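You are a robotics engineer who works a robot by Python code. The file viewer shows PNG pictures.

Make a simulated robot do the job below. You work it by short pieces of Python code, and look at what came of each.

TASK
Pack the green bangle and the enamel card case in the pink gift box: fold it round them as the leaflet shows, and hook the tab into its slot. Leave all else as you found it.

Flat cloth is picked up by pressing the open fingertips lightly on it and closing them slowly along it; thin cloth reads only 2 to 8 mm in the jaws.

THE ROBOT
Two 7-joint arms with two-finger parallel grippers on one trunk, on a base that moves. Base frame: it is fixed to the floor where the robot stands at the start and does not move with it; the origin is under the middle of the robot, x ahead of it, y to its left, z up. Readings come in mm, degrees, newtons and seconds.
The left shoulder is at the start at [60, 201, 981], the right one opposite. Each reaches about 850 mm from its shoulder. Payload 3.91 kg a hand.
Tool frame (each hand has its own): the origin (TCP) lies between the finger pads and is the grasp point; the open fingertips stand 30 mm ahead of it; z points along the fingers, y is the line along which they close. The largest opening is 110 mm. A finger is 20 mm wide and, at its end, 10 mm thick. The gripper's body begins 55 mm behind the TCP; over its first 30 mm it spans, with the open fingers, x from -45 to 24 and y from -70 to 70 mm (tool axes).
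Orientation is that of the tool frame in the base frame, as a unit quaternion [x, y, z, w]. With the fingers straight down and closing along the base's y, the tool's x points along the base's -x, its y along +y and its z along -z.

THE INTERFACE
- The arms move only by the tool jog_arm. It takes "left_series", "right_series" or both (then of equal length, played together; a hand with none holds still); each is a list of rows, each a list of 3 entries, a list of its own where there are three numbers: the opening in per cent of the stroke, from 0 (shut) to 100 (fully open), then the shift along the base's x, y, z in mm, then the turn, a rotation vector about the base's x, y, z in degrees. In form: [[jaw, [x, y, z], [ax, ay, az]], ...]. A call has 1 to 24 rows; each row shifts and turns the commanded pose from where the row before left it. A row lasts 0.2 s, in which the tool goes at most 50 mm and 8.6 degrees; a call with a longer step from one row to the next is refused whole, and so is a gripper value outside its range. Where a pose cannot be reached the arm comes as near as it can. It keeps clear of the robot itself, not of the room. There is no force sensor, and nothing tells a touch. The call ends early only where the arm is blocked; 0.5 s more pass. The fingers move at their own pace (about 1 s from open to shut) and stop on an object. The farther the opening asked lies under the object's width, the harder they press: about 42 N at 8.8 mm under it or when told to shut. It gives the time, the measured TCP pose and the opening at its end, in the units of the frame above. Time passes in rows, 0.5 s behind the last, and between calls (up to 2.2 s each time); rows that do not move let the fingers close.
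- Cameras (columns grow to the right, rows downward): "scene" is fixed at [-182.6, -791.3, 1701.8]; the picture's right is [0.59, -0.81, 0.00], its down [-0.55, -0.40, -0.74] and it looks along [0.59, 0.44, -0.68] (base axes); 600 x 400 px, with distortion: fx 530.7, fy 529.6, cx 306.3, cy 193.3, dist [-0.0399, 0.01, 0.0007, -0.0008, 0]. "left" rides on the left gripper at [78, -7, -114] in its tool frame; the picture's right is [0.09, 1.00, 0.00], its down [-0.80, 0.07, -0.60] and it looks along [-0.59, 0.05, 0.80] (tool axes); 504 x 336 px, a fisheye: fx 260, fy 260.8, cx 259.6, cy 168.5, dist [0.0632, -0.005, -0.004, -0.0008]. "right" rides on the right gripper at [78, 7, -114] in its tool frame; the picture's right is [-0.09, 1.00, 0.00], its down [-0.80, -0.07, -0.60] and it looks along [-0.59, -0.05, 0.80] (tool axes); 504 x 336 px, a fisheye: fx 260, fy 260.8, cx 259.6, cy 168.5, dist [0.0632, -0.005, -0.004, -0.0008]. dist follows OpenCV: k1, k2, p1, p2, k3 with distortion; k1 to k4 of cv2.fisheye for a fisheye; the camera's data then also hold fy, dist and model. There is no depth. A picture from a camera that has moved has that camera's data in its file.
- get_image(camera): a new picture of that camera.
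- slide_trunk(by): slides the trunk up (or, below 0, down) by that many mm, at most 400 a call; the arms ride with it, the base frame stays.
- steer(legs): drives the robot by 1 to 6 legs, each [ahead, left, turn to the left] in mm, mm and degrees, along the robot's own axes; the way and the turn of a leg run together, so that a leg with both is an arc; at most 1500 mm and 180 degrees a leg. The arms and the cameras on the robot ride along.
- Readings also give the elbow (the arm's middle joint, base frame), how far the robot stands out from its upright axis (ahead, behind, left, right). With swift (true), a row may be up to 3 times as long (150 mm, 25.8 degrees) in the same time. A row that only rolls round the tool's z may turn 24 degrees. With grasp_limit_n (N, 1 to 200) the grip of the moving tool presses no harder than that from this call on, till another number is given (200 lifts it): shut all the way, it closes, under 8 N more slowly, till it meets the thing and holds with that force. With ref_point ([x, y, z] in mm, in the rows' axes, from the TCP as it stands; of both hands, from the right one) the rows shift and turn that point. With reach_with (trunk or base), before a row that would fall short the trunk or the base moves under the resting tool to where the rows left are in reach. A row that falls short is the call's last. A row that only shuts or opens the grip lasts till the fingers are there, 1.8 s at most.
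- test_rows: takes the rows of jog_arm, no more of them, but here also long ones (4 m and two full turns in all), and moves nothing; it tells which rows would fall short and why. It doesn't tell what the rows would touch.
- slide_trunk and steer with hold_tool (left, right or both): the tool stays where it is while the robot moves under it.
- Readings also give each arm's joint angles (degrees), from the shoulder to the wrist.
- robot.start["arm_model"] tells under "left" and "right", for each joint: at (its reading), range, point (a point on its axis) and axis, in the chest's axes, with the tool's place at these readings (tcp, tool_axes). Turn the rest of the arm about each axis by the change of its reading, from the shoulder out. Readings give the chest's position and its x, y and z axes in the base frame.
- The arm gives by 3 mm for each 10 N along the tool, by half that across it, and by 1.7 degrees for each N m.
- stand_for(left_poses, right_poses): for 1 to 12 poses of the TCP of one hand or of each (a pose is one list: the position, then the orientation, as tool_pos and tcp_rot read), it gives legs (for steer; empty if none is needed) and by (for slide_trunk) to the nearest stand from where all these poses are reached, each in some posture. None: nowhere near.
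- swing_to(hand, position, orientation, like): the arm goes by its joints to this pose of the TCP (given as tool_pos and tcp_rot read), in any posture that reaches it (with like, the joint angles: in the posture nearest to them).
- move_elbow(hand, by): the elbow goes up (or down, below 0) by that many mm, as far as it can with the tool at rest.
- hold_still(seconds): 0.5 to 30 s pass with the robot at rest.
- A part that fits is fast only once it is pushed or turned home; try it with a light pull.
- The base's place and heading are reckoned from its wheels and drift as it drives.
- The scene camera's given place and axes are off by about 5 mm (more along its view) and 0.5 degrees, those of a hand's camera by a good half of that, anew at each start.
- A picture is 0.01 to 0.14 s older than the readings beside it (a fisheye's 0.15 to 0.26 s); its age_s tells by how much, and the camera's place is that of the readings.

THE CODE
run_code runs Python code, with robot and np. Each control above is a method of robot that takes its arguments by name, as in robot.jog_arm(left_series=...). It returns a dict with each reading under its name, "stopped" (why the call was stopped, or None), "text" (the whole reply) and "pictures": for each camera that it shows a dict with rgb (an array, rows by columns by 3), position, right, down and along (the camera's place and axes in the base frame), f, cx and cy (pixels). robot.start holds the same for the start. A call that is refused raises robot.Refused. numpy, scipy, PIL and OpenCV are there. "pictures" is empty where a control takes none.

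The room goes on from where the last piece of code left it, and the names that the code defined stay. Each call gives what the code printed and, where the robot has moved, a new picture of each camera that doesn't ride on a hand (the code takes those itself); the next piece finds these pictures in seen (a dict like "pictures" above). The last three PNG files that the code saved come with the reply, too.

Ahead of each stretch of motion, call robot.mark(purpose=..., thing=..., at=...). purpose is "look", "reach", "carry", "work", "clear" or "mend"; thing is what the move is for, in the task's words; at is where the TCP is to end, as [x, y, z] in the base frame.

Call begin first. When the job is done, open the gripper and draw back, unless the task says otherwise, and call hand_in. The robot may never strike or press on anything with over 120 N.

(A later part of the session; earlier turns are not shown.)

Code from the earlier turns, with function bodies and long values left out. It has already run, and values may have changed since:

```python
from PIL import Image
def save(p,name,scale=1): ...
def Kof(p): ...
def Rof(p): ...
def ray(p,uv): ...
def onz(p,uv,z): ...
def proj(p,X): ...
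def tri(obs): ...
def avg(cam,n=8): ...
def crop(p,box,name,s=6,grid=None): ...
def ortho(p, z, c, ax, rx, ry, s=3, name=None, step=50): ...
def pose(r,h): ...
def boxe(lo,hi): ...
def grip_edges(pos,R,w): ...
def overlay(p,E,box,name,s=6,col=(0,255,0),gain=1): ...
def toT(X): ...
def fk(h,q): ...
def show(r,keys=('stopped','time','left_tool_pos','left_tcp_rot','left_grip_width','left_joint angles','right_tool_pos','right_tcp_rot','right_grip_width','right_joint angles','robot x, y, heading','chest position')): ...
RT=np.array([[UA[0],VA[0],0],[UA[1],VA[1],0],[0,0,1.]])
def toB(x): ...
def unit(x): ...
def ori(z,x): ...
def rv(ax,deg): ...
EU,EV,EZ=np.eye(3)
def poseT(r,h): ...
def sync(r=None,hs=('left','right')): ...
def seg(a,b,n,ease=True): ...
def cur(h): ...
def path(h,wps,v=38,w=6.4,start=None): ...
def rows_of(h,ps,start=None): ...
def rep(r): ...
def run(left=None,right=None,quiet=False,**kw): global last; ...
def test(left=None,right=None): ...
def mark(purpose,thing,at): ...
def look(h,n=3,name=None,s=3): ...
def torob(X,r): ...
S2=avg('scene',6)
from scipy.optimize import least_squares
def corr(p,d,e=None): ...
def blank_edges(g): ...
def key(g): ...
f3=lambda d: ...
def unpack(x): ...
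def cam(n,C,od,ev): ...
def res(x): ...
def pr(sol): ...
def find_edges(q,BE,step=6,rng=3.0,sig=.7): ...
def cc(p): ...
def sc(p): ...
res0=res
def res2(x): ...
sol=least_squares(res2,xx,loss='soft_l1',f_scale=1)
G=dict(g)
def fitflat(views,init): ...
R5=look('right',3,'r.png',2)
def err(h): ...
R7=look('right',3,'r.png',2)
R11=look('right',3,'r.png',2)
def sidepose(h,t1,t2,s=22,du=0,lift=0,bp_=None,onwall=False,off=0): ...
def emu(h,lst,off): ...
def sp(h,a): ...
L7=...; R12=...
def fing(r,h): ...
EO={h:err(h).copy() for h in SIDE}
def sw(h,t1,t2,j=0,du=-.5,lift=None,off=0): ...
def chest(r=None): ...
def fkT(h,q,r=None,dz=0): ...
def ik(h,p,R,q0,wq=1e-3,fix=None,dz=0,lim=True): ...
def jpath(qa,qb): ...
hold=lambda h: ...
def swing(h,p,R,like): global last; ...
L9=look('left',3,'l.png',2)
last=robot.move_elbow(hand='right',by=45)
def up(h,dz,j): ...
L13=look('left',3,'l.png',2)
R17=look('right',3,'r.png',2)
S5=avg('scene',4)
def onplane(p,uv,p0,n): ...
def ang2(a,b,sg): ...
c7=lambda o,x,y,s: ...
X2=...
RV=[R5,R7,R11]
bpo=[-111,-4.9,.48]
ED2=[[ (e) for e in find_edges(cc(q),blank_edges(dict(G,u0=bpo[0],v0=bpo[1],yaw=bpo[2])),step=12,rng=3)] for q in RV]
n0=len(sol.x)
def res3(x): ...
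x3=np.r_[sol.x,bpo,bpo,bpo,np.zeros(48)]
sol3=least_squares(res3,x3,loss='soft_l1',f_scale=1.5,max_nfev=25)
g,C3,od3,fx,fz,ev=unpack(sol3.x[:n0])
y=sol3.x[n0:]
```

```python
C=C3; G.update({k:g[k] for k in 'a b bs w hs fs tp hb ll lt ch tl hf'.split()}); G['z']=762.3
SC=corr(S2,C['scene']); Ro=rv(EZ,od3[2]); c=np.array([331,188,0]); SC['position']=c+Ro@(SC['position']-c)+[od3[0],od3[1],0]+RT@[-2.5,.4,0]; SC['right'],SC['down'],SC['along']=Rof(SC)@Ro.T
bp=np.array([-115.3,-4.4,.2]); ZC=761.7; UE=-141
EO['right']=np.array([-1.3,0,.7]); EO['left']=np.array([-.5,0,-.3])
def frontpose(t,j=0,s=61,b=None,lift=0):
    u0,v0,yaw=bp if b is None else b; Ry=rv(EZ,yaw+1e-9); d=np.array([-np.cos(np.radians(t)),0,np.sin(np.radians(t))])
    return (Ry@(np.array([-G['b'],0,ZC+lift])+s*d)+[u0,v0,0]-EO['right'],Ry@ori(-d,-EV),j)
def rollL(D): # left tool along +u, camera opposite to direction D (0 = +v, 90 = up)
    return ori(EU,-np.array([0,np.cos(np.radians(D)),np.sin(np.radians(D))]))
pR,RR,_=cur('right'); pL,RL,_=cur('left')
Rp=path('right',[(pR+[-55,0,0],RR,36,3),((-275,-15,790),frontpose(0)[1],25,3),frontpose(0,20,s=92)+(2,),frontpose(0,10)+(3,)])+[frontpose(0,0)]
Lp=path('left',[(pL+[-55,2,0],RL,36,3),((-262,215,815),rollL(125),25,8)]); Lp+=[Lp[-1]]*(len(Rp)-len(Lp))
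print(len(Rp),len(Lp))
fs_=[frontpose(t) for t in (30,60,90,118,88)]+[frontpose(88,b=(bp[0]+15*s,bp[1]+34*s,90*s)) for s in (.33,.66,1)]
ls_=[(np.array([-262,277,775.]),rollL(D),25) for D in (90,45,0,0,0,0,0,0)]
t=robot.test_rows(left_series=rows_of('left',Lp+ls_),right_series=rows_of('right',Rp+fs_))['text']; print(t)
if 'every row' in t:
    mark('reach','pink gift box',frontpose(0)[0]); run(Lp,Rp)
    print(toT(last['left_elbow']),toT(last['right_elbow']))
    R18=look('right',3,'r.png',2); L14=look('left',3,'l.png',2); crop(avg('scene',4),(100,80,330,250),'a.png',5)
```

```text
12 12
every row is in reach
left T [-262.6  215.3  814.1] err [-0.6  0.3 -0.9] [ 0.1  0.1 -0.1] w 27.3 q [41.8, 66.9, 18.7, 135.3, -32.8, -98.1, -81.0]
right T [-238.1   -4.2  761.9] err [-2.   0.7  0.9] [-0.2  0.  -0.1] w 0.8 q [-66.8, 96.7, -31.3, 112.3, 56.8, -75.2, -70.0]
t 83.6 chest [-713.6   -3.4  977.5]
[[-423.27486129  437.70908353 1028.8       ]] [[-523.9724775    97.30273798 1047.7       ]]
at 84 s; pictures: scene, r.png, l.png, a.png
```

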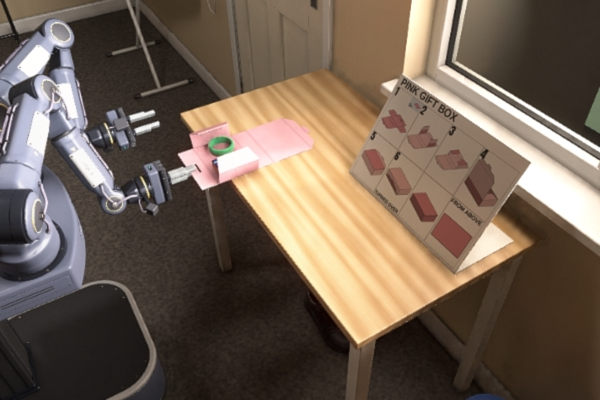

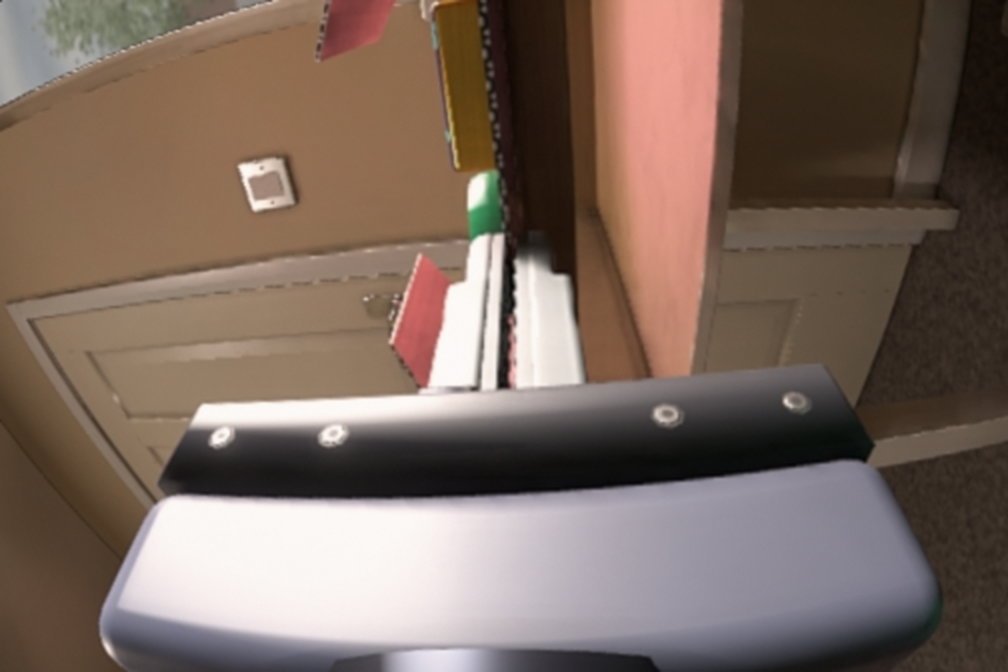

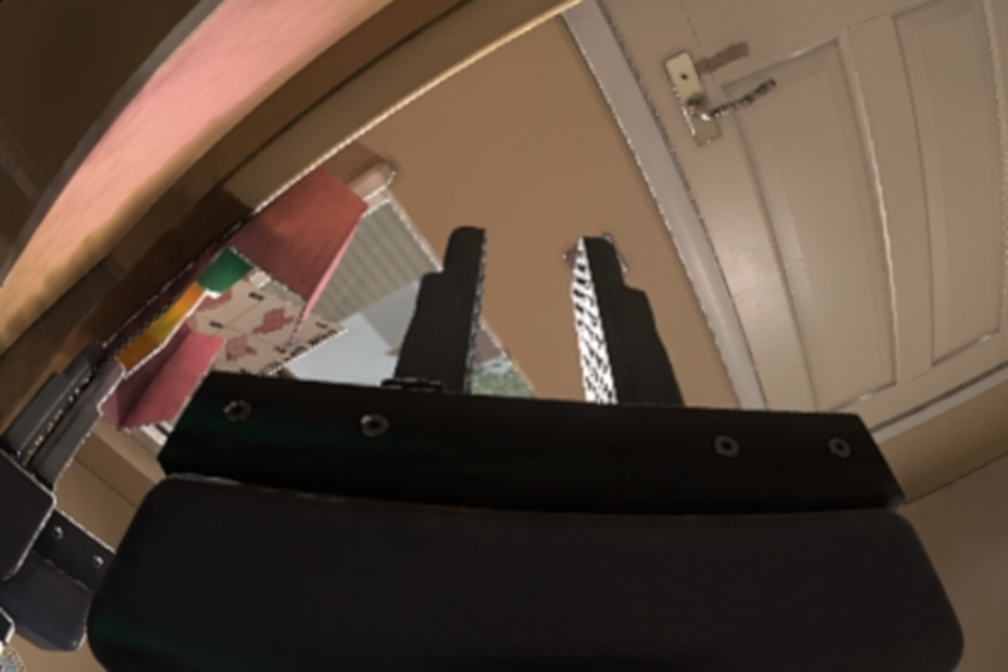

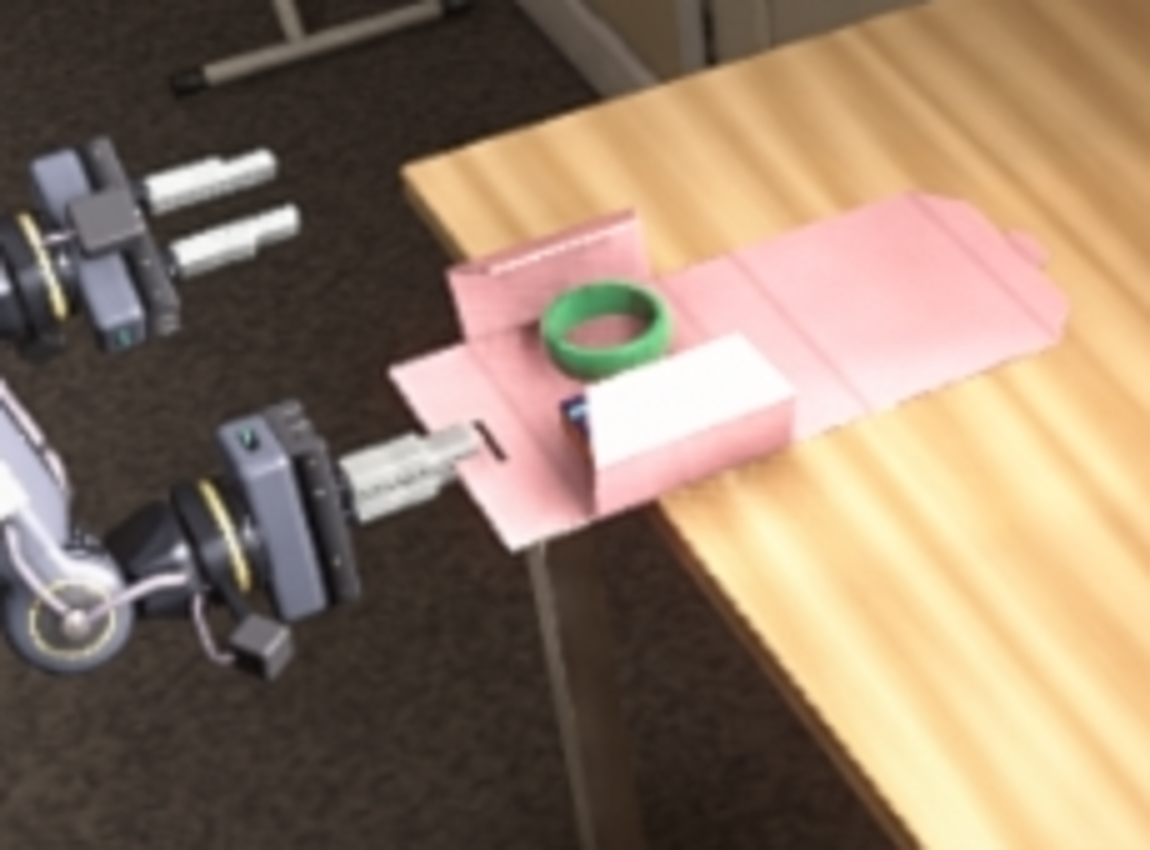

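```python
b1=np.array([-100.,30,90])
def bmid(s): return bp+(b1-bp)*s
VX=ori(-EZ,-EV); PR=ori([0,np.cos(np.radians(25)),-np.sin(np.radians(25))],-EZ)
fs_=[frontpose(t) for t in list(np.arange(8,119,10))+[88]]+[frontpose(88,b=bmid(s)) for s in (.33,.66,1)]
later=[(np.array([-100,-31,900.]),fs_[-1][1],0),(np.array([-100,60,1000.]),VX,0),(np.array([-100,60,985.]),VX,0),(np.array([-100,-60,900.]),PR,0),(np.array([-100,-45,825.]),PR,0)]
test(None,fs_+later)
q=np.array(last['right_joint angles'])
for t in list(range(0,119,8)):
    q,e=ik('right',*frontpose(t)[:2],q,lim=False); print(t,q.round(),fkT('right',q)[2][3].round())
```

```text
right hand would fall short: row 18 (row 18: joint 4 at its end (1 is at the shoulder); short by 7.0 mm and 4.0 degrees; another posture of the arm reaches the last pose; with reach_with the robot looks for a place from which the rows are in reach)
0 [-66.  97. -32. 112.  56. -75. -70.] [-521.   99. 1044.]
8 [-66.  90. -32. 116.  51. -67. -71.] [-519.   87. 1085.]
16 [-66.  82. -33. 119.  45. -59. -74.] [-517.   68. 1125.]
24 [-65.  75. -34. 120.  41. -48. -78.] [-516.   44. 1161.]
32 [-64.  68. -35. 119.  39. -36. -82.] [-516.   19. 1191.]
40 [-64.  64. -38. 116.  38. -23. -87.] [-520.    1. 1210.]
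48 [-64.  62. -42. 112.  38.  -9. -89.] [-525.   -5. 1219.]
56 [-64.  62. -46. 107.  37.   6. -89.] [-525.   -6. 1220.]
64 [-62.  62. -49. 101.  34.  20. -88.] [-516.   -9. 1217.]
72 [-59.  63. -50.  93.  32.  33. -87.] [-499.  -14. 1210.]
80 [-55.  65. -49.  85.  30.  46. -86.] [-478.  -19. 1199.]
88 [-50.  67. -48.  76.  29.  58. -86.] [-453.  -26. 1183.]
96 [-44.  70. -47.  65.  29.  70. -84.] [-427.  -34. 1161.]
104 [-38.  75. -46.  53.  29.  83. -83.] [-399.  -45. 1131.]
112 [-32.  80. -44.  38.  29.  96. -80.] [-371.  -59. 1091.]
at 84 s; pictures: scene
```

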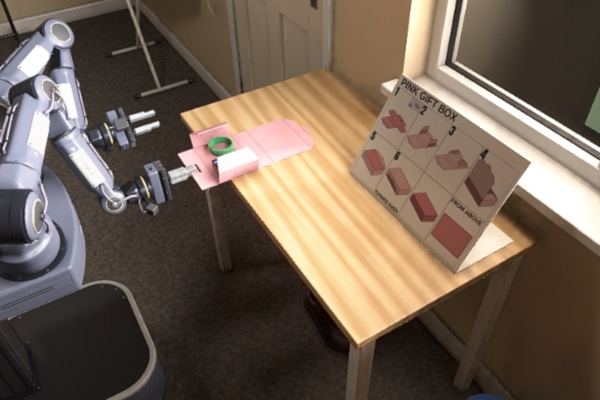

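```python
ts=[3,9]+list(np.linspace(17,110,13))+[115,118,115,108,100,93,88]
Rp=[frontpose(t) for t in ts]
Lp=path('left',[((-262,262,790),rollL(0),25,len(ts))])
print(len(Rp),len(Lp))
t=robot.test_rows(left_series=rows_of('left',Lp),right_series=rows_of('right',Rp))['text']; print(t)
if 'every row' in t:
    mark('work','pink gift box',Rp[-1][0]); run(Lp,Rp)
    print(toT(last['left_elbow']),toT(last['right_elbow']))
    R19=look('right',3,'r.png',2); L15=look('left',3,'l.png',2); crop(avg('scene',4),(100,50,330,250),'a.png',5)
```

```text
22 22
every row is in reach
left T [-262.8  262.4  791. ] err [-0.8  0.4  1. ] [0.1 0.  0. ] w 27.3 q [78.2, 81.2, 42.0, 130.6, -50.0, -67.6, 25.2]
right T [-179.7   -3.4  822.6] err [-2.5  1.3  0.6] [ 0.2 -0.2 -0. ] w 1.4 q [-51.6, 68.3, -51.9, 76.1, 33.3, 58.9, -87.6]
t 88.7 chest [-713.6   -3.4  977.9]
[[-591.00131102  518.82115452  912.4       ]] [[-462.87041611  -18.74827706 1181.5       ]]
at 89 s; pictures: scene, r.png, l.png, a.png
```

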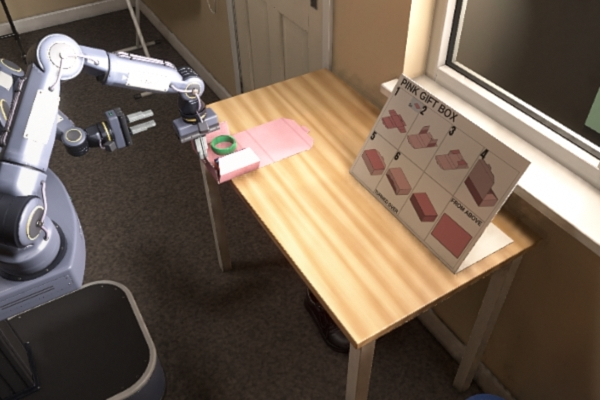

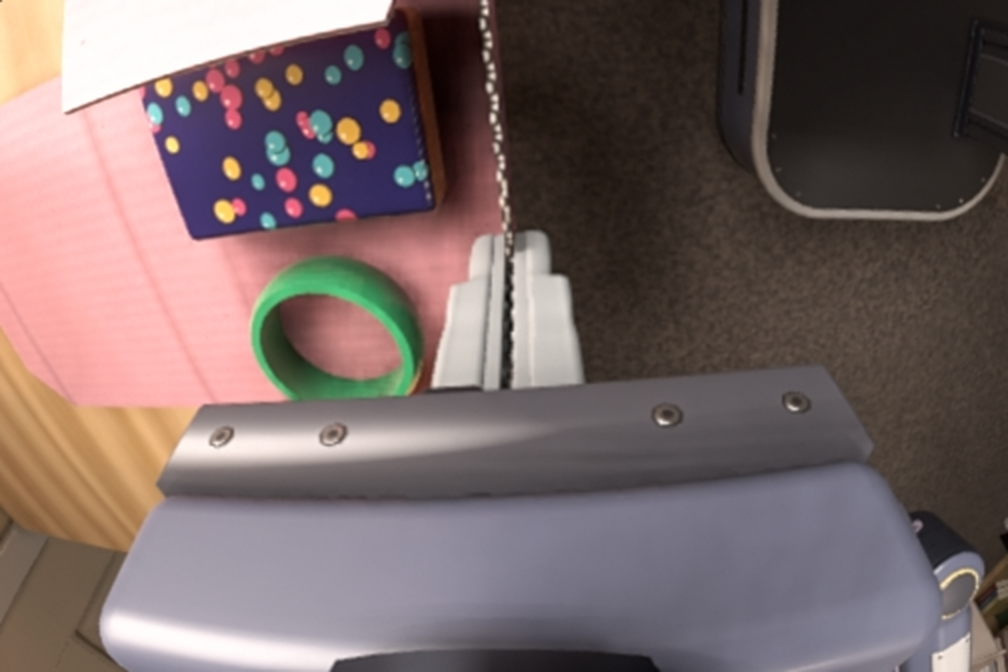

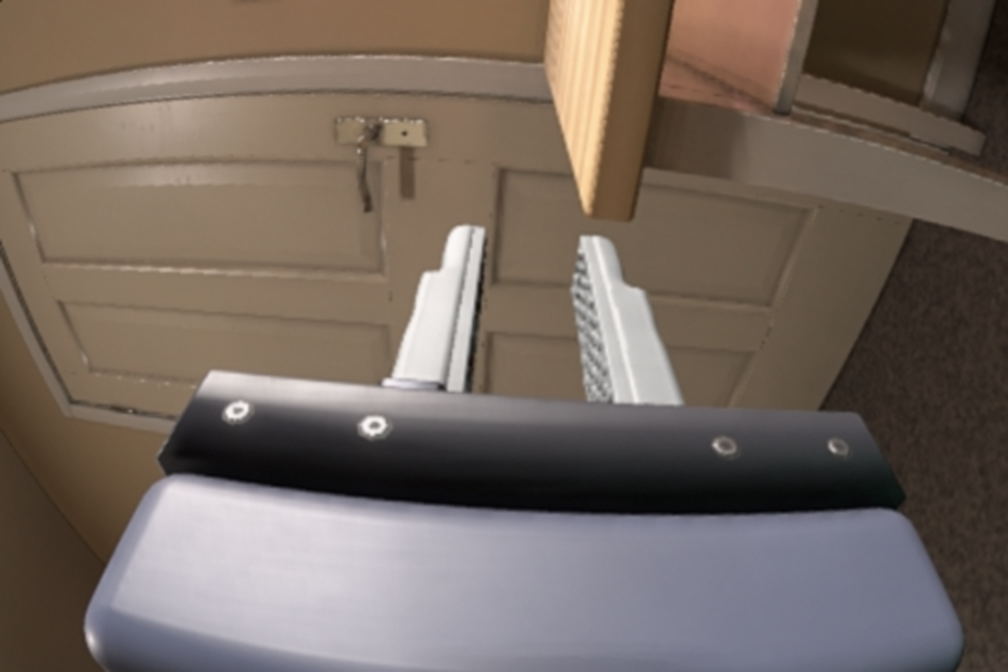

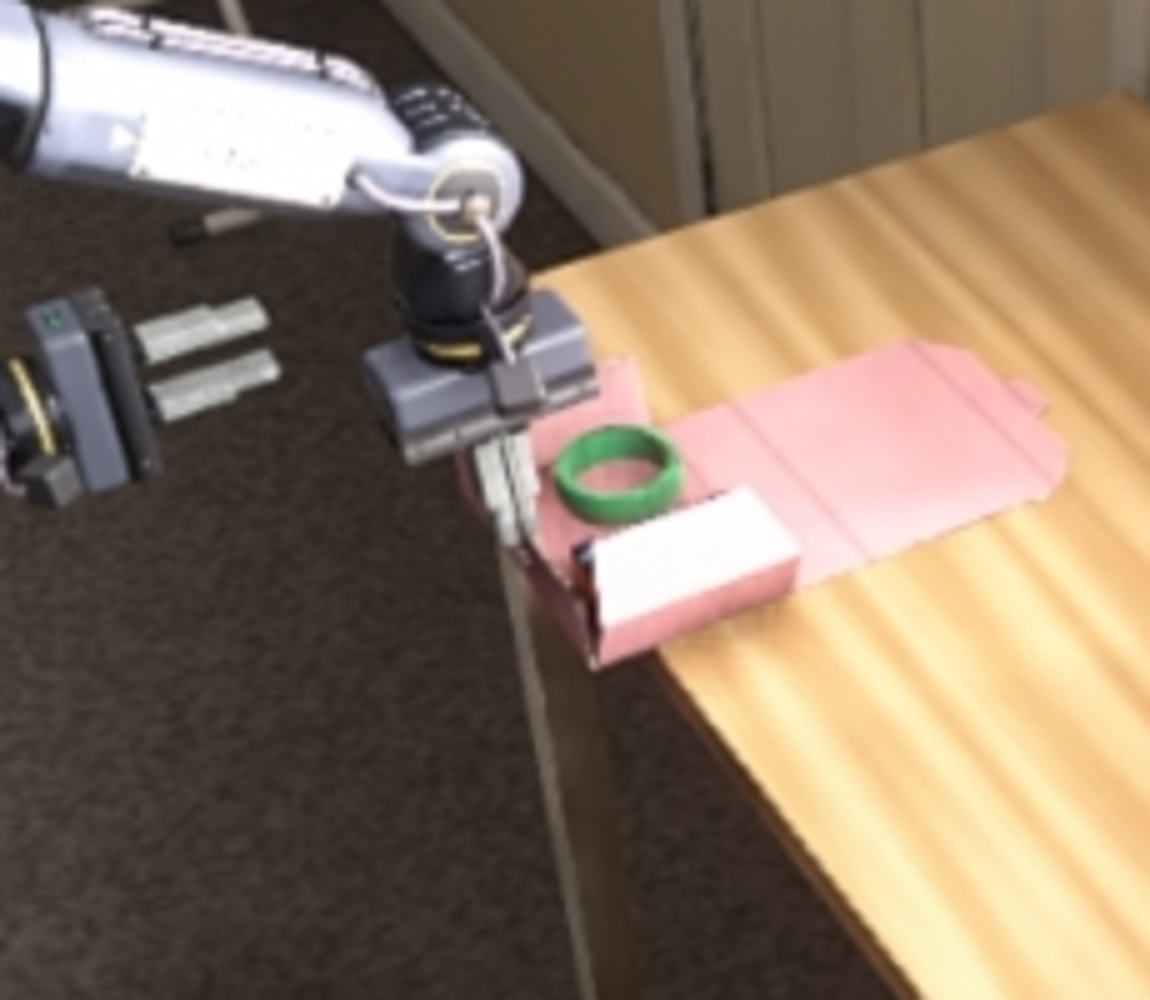

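```python
G['sw']=22.5
ST=dict(u0=bp[0],v0=bp[1],yaw=bp[2],z=ZC,pitch=0,tf=88,sl=75,fl=78,sr=75,fr=78,tb=0,tl=0,tk=0,tt=0)
def dirx(t): return np.array([np.cos(np.radians(t)),0,np.sin(np.radians(t))])
def model(s):
    a,b,bs,w,hs,fs,tp,hb,ll,lt,ch,tl,tw0,tw1,hf,s0,s1,sw_=[G[k] for k in 'a b bs w hs fs tp hb ll lt ch tl tw0 tw1 hf s0 s1 sw'.split()]
    K={}
    def pair(n,p,hw): K[n+'L']=p+hw*EV; K[n+'R']=p-hw*EV
    pf=-b*EU; df=dirx(180-s['tf']); pair('bf',pf,w); pair('ft',pf+hf*df,w); pair('s0',pf+s0*df,sw_); pair('s1',pf+s1*df,sw_)
    p=b*EU; pair('bb',p,w); D=s['tb']; p=p+hb*dirx(D); pair('k',p,w); D+=s['tl']; p=p+ll*dirx(D); pair('l',p,w); D+=s['tk']; p=p+lt*dirx(D); pair('t',p,w-ch); pair('tb',p,tw0); D+=s['tt']; pair('tt',p+tl*dirx(D),tw1)
    for n,sg,t1,t2 in (('L',1,s['sl'],s['fl']),('R',-1,s['sr'],s['fr'])):
        d=lambda t:np.array([0,sg*np.cos(np.radians(t)),np.sin(np.radians(t))]); p=sg*a*EV
        for m,e in (('f',-1),('b',1)):
            K['sb'+m+n]=p+e*bs*EU; K['st'+m+n]=p+hs*d(t1)+e*bs*EU; K['sf'+m+n]=p+hs*d(t1)+fs*d(t1+t2)+e*(bs-tp)*EU
    R=rv(EZ,s['yaw']+1e-9)@rv(EV,-s['pitch']+1e-9); o=np.array([s['u0'],s['v0'],s['z']])
    return {k:o+R@v for k,v in K.items()}
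LINKS=[(n+'L',n+'R') for n in ('bf','ft','s0','s1','bb','k','l','t','tt')]+[(a+n,b+n) for n in 'LR' for a,b in (('bf','ft'),('s0','s1'),('bf','bb'),('bb','k'),('k','l'),('l','t'),('tb','tt'),('sbf','stf'),('sbb','stb'),('stf','stb'),('stf','sff'),('stb','sfb'),('sff','sfb'))]
def medges(s,only=None):
    K=model(s); return [(toB(K[a]),toB(K[b])) for a,b in LINKS if only is None or only(a,b)]
S6=avg('scene',5)
overlay(sc(S6),medges(ST)+fing(last,'right'),(170,105,330,200),'a.png',9)
overlay(cc(R19),medges(ST),(0,0,330,240),'b.png',4)
```

```text
at 89 s; pictures: a.png, b.png
```

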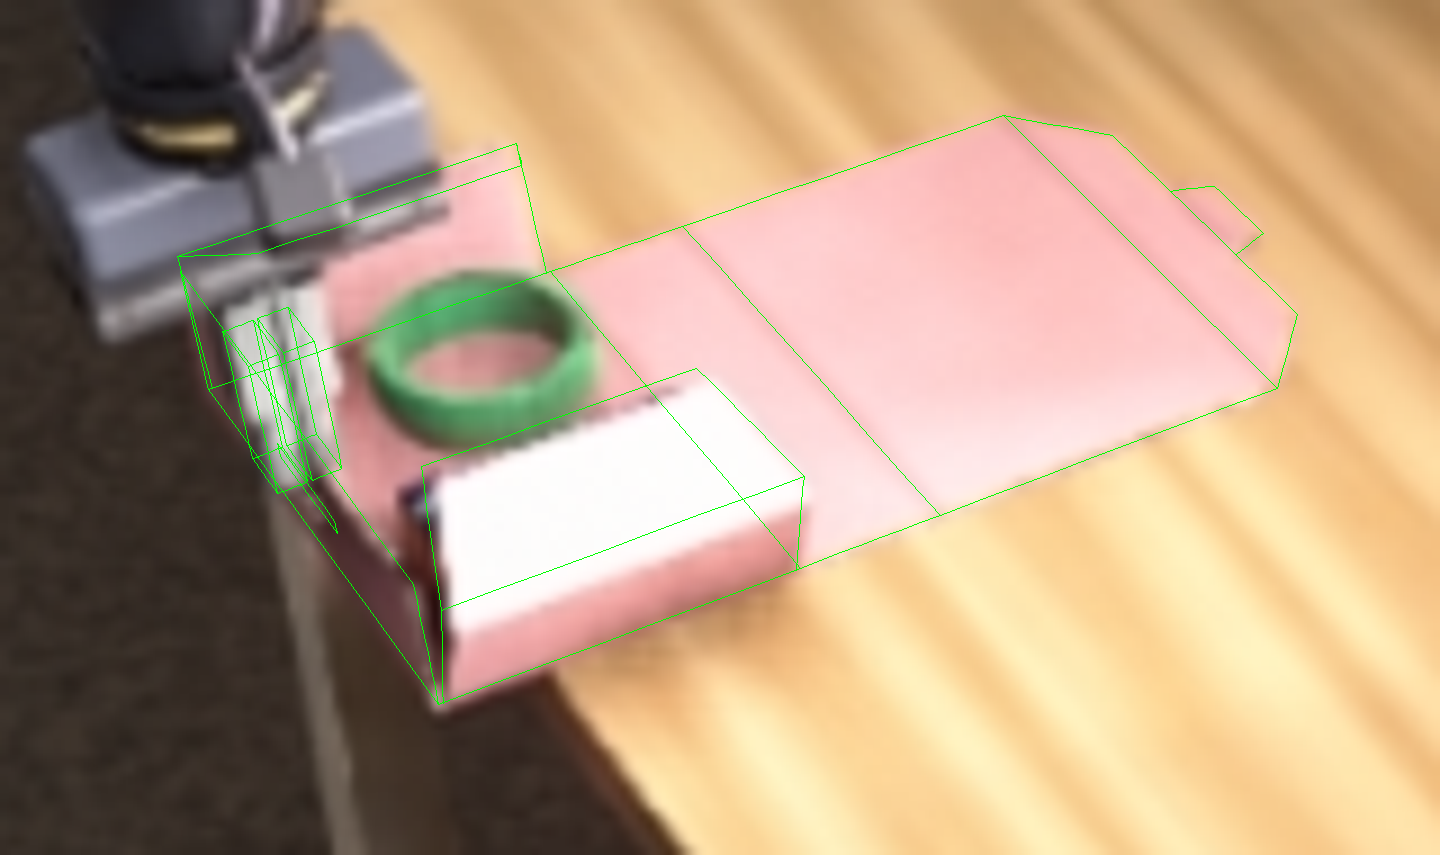

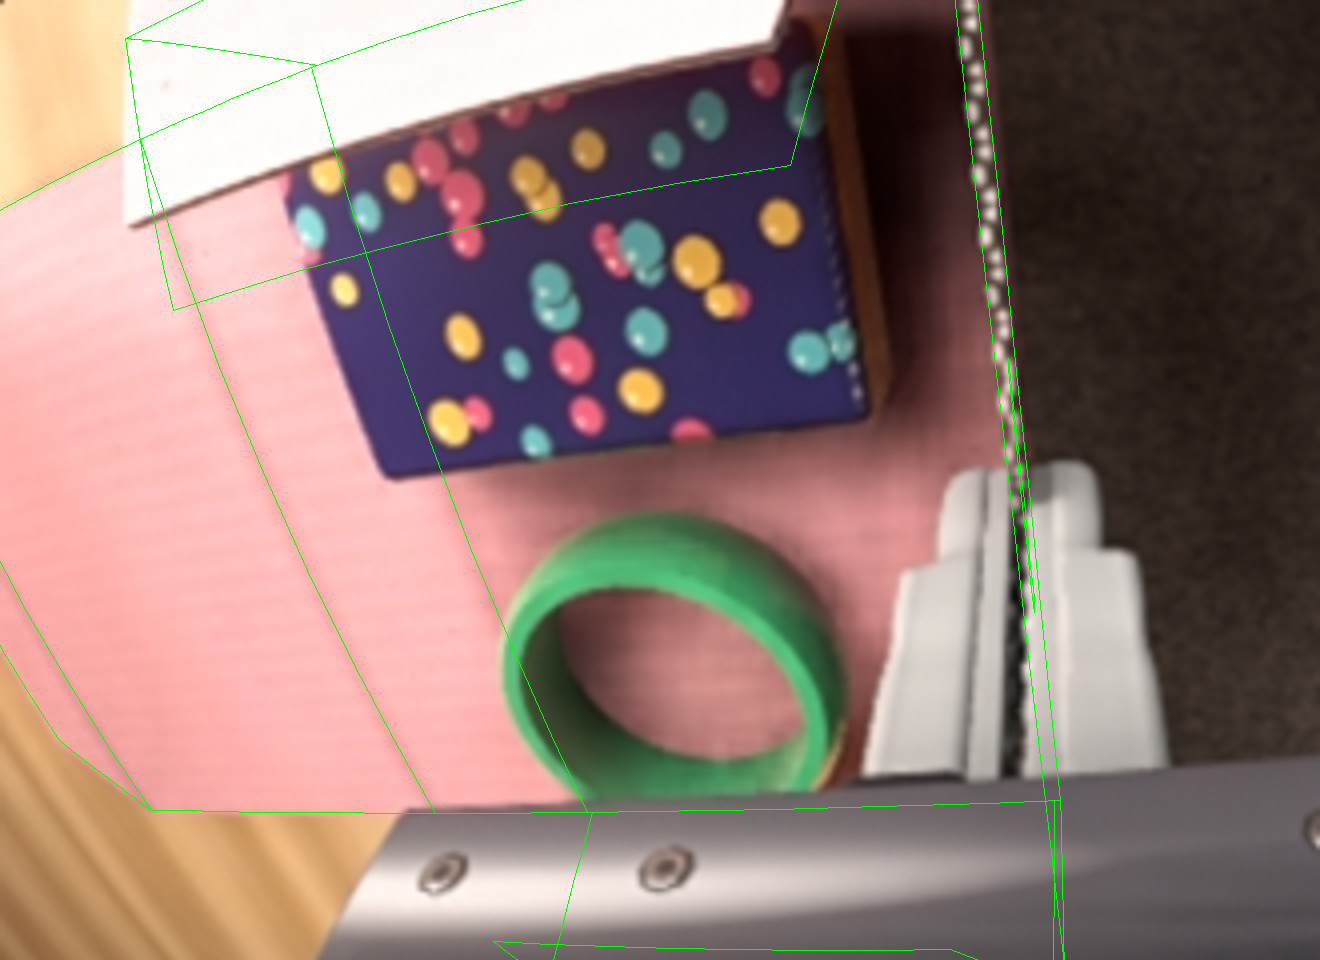

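```python
def fitst(s,free,obs,prior=None,verbose=True):
    sig=dict(u0=4,v0=4,yaw=2,z=1,pitch=2); sig.update(prior or {})
    def f(x):
        K=model(dict(s,**dict(zip(free,x)))); o=[(proj(q,[toB(K[n])])[0]-np.array(uv))/w_ for q,n,uv,w_ in obs]
        return np.r_[np.concatenate(o),[(v-s[k])/sig.get(k,30) for k,v in zip(free,x)]]
    r=least_squares(f,[s[k] for k in free]); sd=np.sqrt(np.diag(np.linalg.inv(r.jac.T@r.jac)))
    if verbose: print({k:(round(v,1),round(e,1)) for k,v,e in zip(free,r.x,sd)},'res',r.fun[:2*len(obs)].round(1))
    return dict(s,**dict(zip(free,r.x)))
o=(170,105); q=sc(S6)
obs=[(cc(R19),'sfbR',c7((0,0),128,225,4),1),(cc(R19),'sffR',c7((0,0),777,42,4),1),(q,'stfR',c7(o,455,632,9),.6),(q,'stbR',c7(o,812,505,9),.6),(q,'sfbR',c7(o,706,376,9),.6),(q,'bfR',c7(o,441,706,9),.6),(q,'lR',c7(o,1277,388,9),.6),(q,'lL',c7(o,1003,116,9),.6),(q,'stbL',c7(o,505,145,9),1)]
s2=fitst(ST,['u0','v0','yaw','sr','fr','sl'],obs)
im=Image.new('RGB',(1500,700))
im.paste(overlay(S5,[],(180,110,280,195),None,7),(0,0)); im.paste(overlay(S6,[],(180,110,280,195),None,7),(750,0)); im.save('a.png')
```

```text
{'u0': (-116.9, 0.5), 'v0': (-5.4, 1.4), 'yaw': (0.2, 0.3), 'sr': (64.9, 1.6), 'fr': (77.8, 1.6), 'sl': (67.4, 9.8)} res [ 0.1  0.4 -0.6  0.  -0.9  0.8  0.3 -0.7  0.8  1.1 -1.1  0.5 -0.4  0.6 -0.4  0.5  0.2 -0.2]
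at 89 s; pictures: a.png
```

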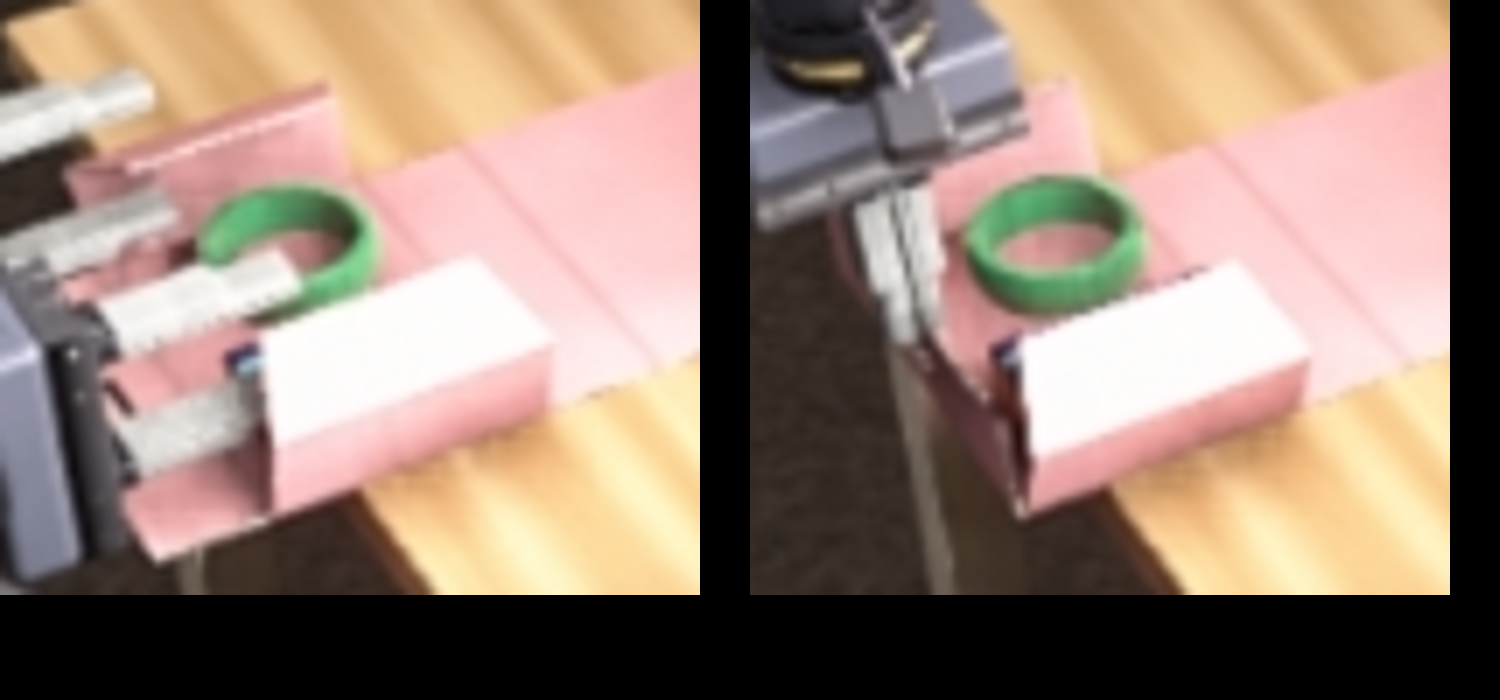

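```python
ss=np.linspace(0,1,15)[1:]; ss=.5*ss+.5*(.5-.5*np.cos(np.pi*ss))
Rp=[frontpose(88,lift=2.5)]+[frontpose(88,b=bmid(s),lift=2.5) for s in ss]+[frontpose(86,b=b1,lift=.8)]
t=robot.test_rows(right_series=rows_of('right',Rp))['text']; print(t, max(np.linalg.norm(r[2]) for r in rows_of('right',Rp)))
if 'every row' in t:
    mark('work','pink gift box',Rp[-1][0]); run(None,Rp)
    print(toT(last['left_elbow']),toT(last['right_elbow']))
    R20=look('right',3,'r.png',2); L16=look('left',3,'l.png',2); S7=avg('scene',5); crop(S7,(100,50,330,250),'a.png',5)
```

```text
every row is in reach 8.203
left T [-262.8  262.5  790.8] err [-0.8  0.5  0.8] [0.1 0.  0. ] w 27.3 q [78.3, 81.3, 41.8, 130.5, -50.3, -67.6, 25.3]
right T [-101.1  -34.4  823. ] err [-2.4  0.9  0.3] [ 0.2 -0.1 -0.2] w 1.4 q [-28.8, 67.4, -28.9, 54.7, 12.4, 65.8, -169.7]
t 92.3 chest [-714.4   -4.2  977.1]
[[-590.76423267  519.03042434  913.9       ]] [[-380.69830847 -105.86655716 1153.3       ]]
at 92 s; pictures: scene, r.png, l.png, a.png
```

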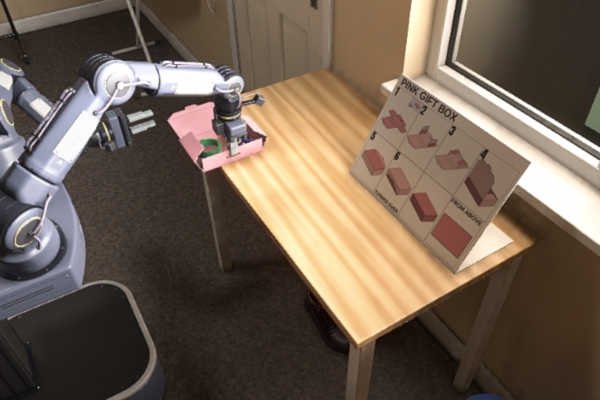

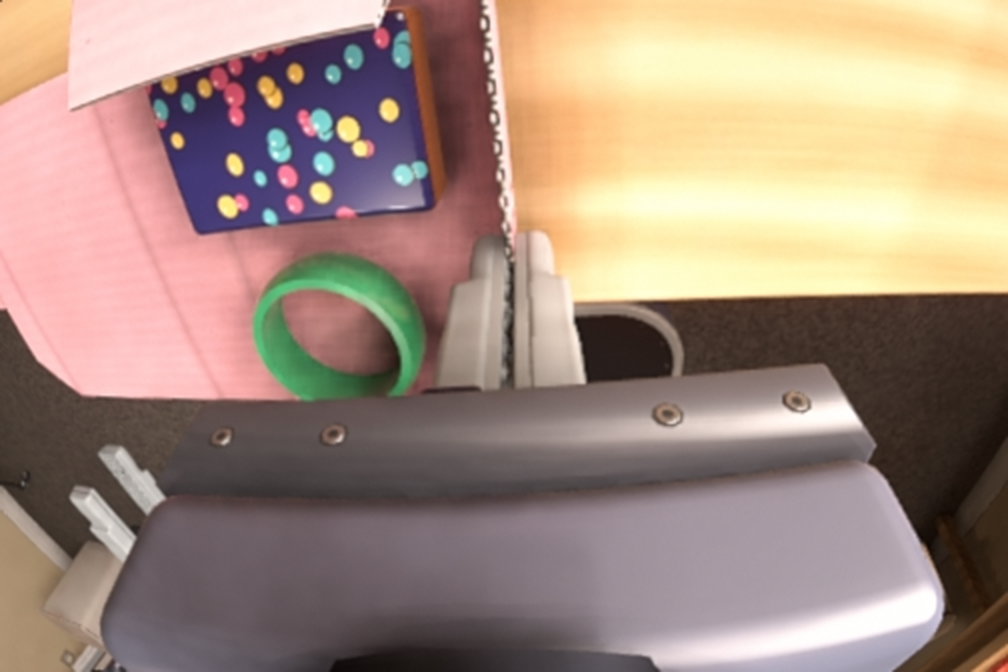

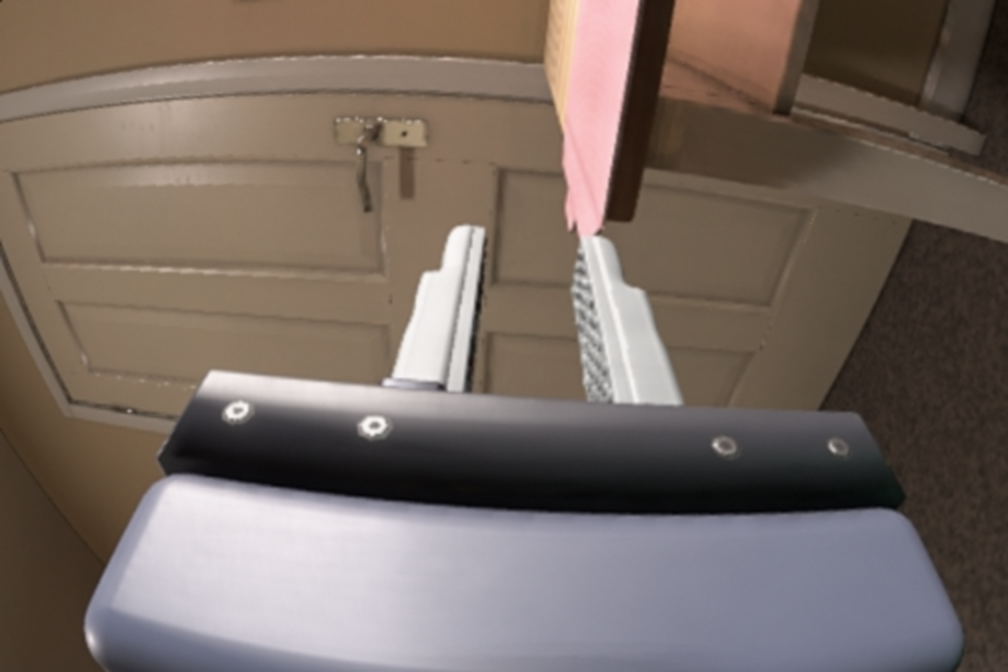

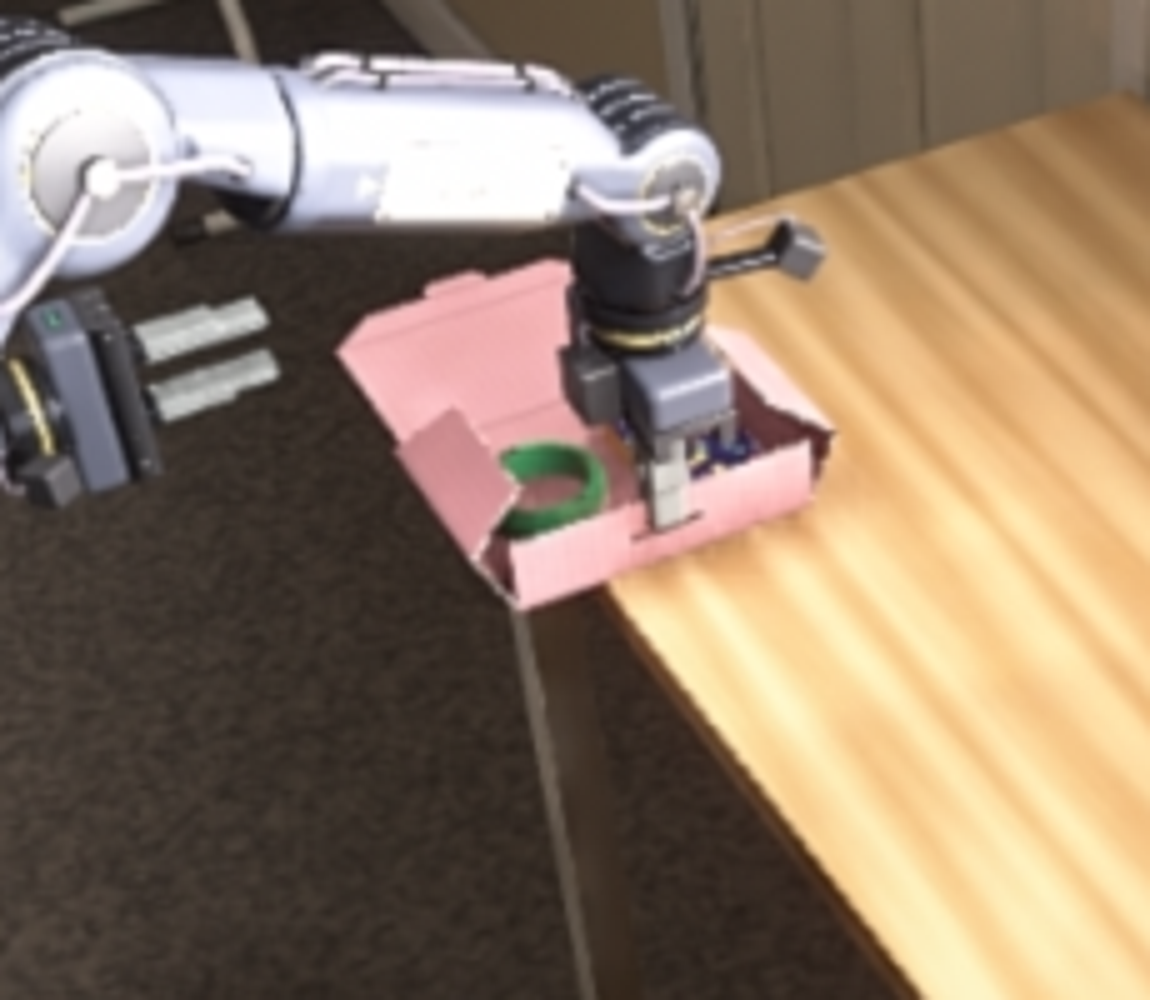

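```python
ST=dict(s2,u0=-101,v0=29,yaw=90.2,tf=86,sl=65)
im=Image.new('RGB',(1440,1440))
im.paste(overlay(sc(S7),medges(ST),(160,95,280,180),None,12),(0,0)); im=im.crop((0,0,1440,1020)); im.save('a.png')
overlay(sc(S7),[],(160,95,280,180),'c.png',12)
overlay(cc(R20),medges(ST),(0,0,330,240),'b.png',4)
```

```text
at 92 s; pictures: a.png, c.png, b.png
```

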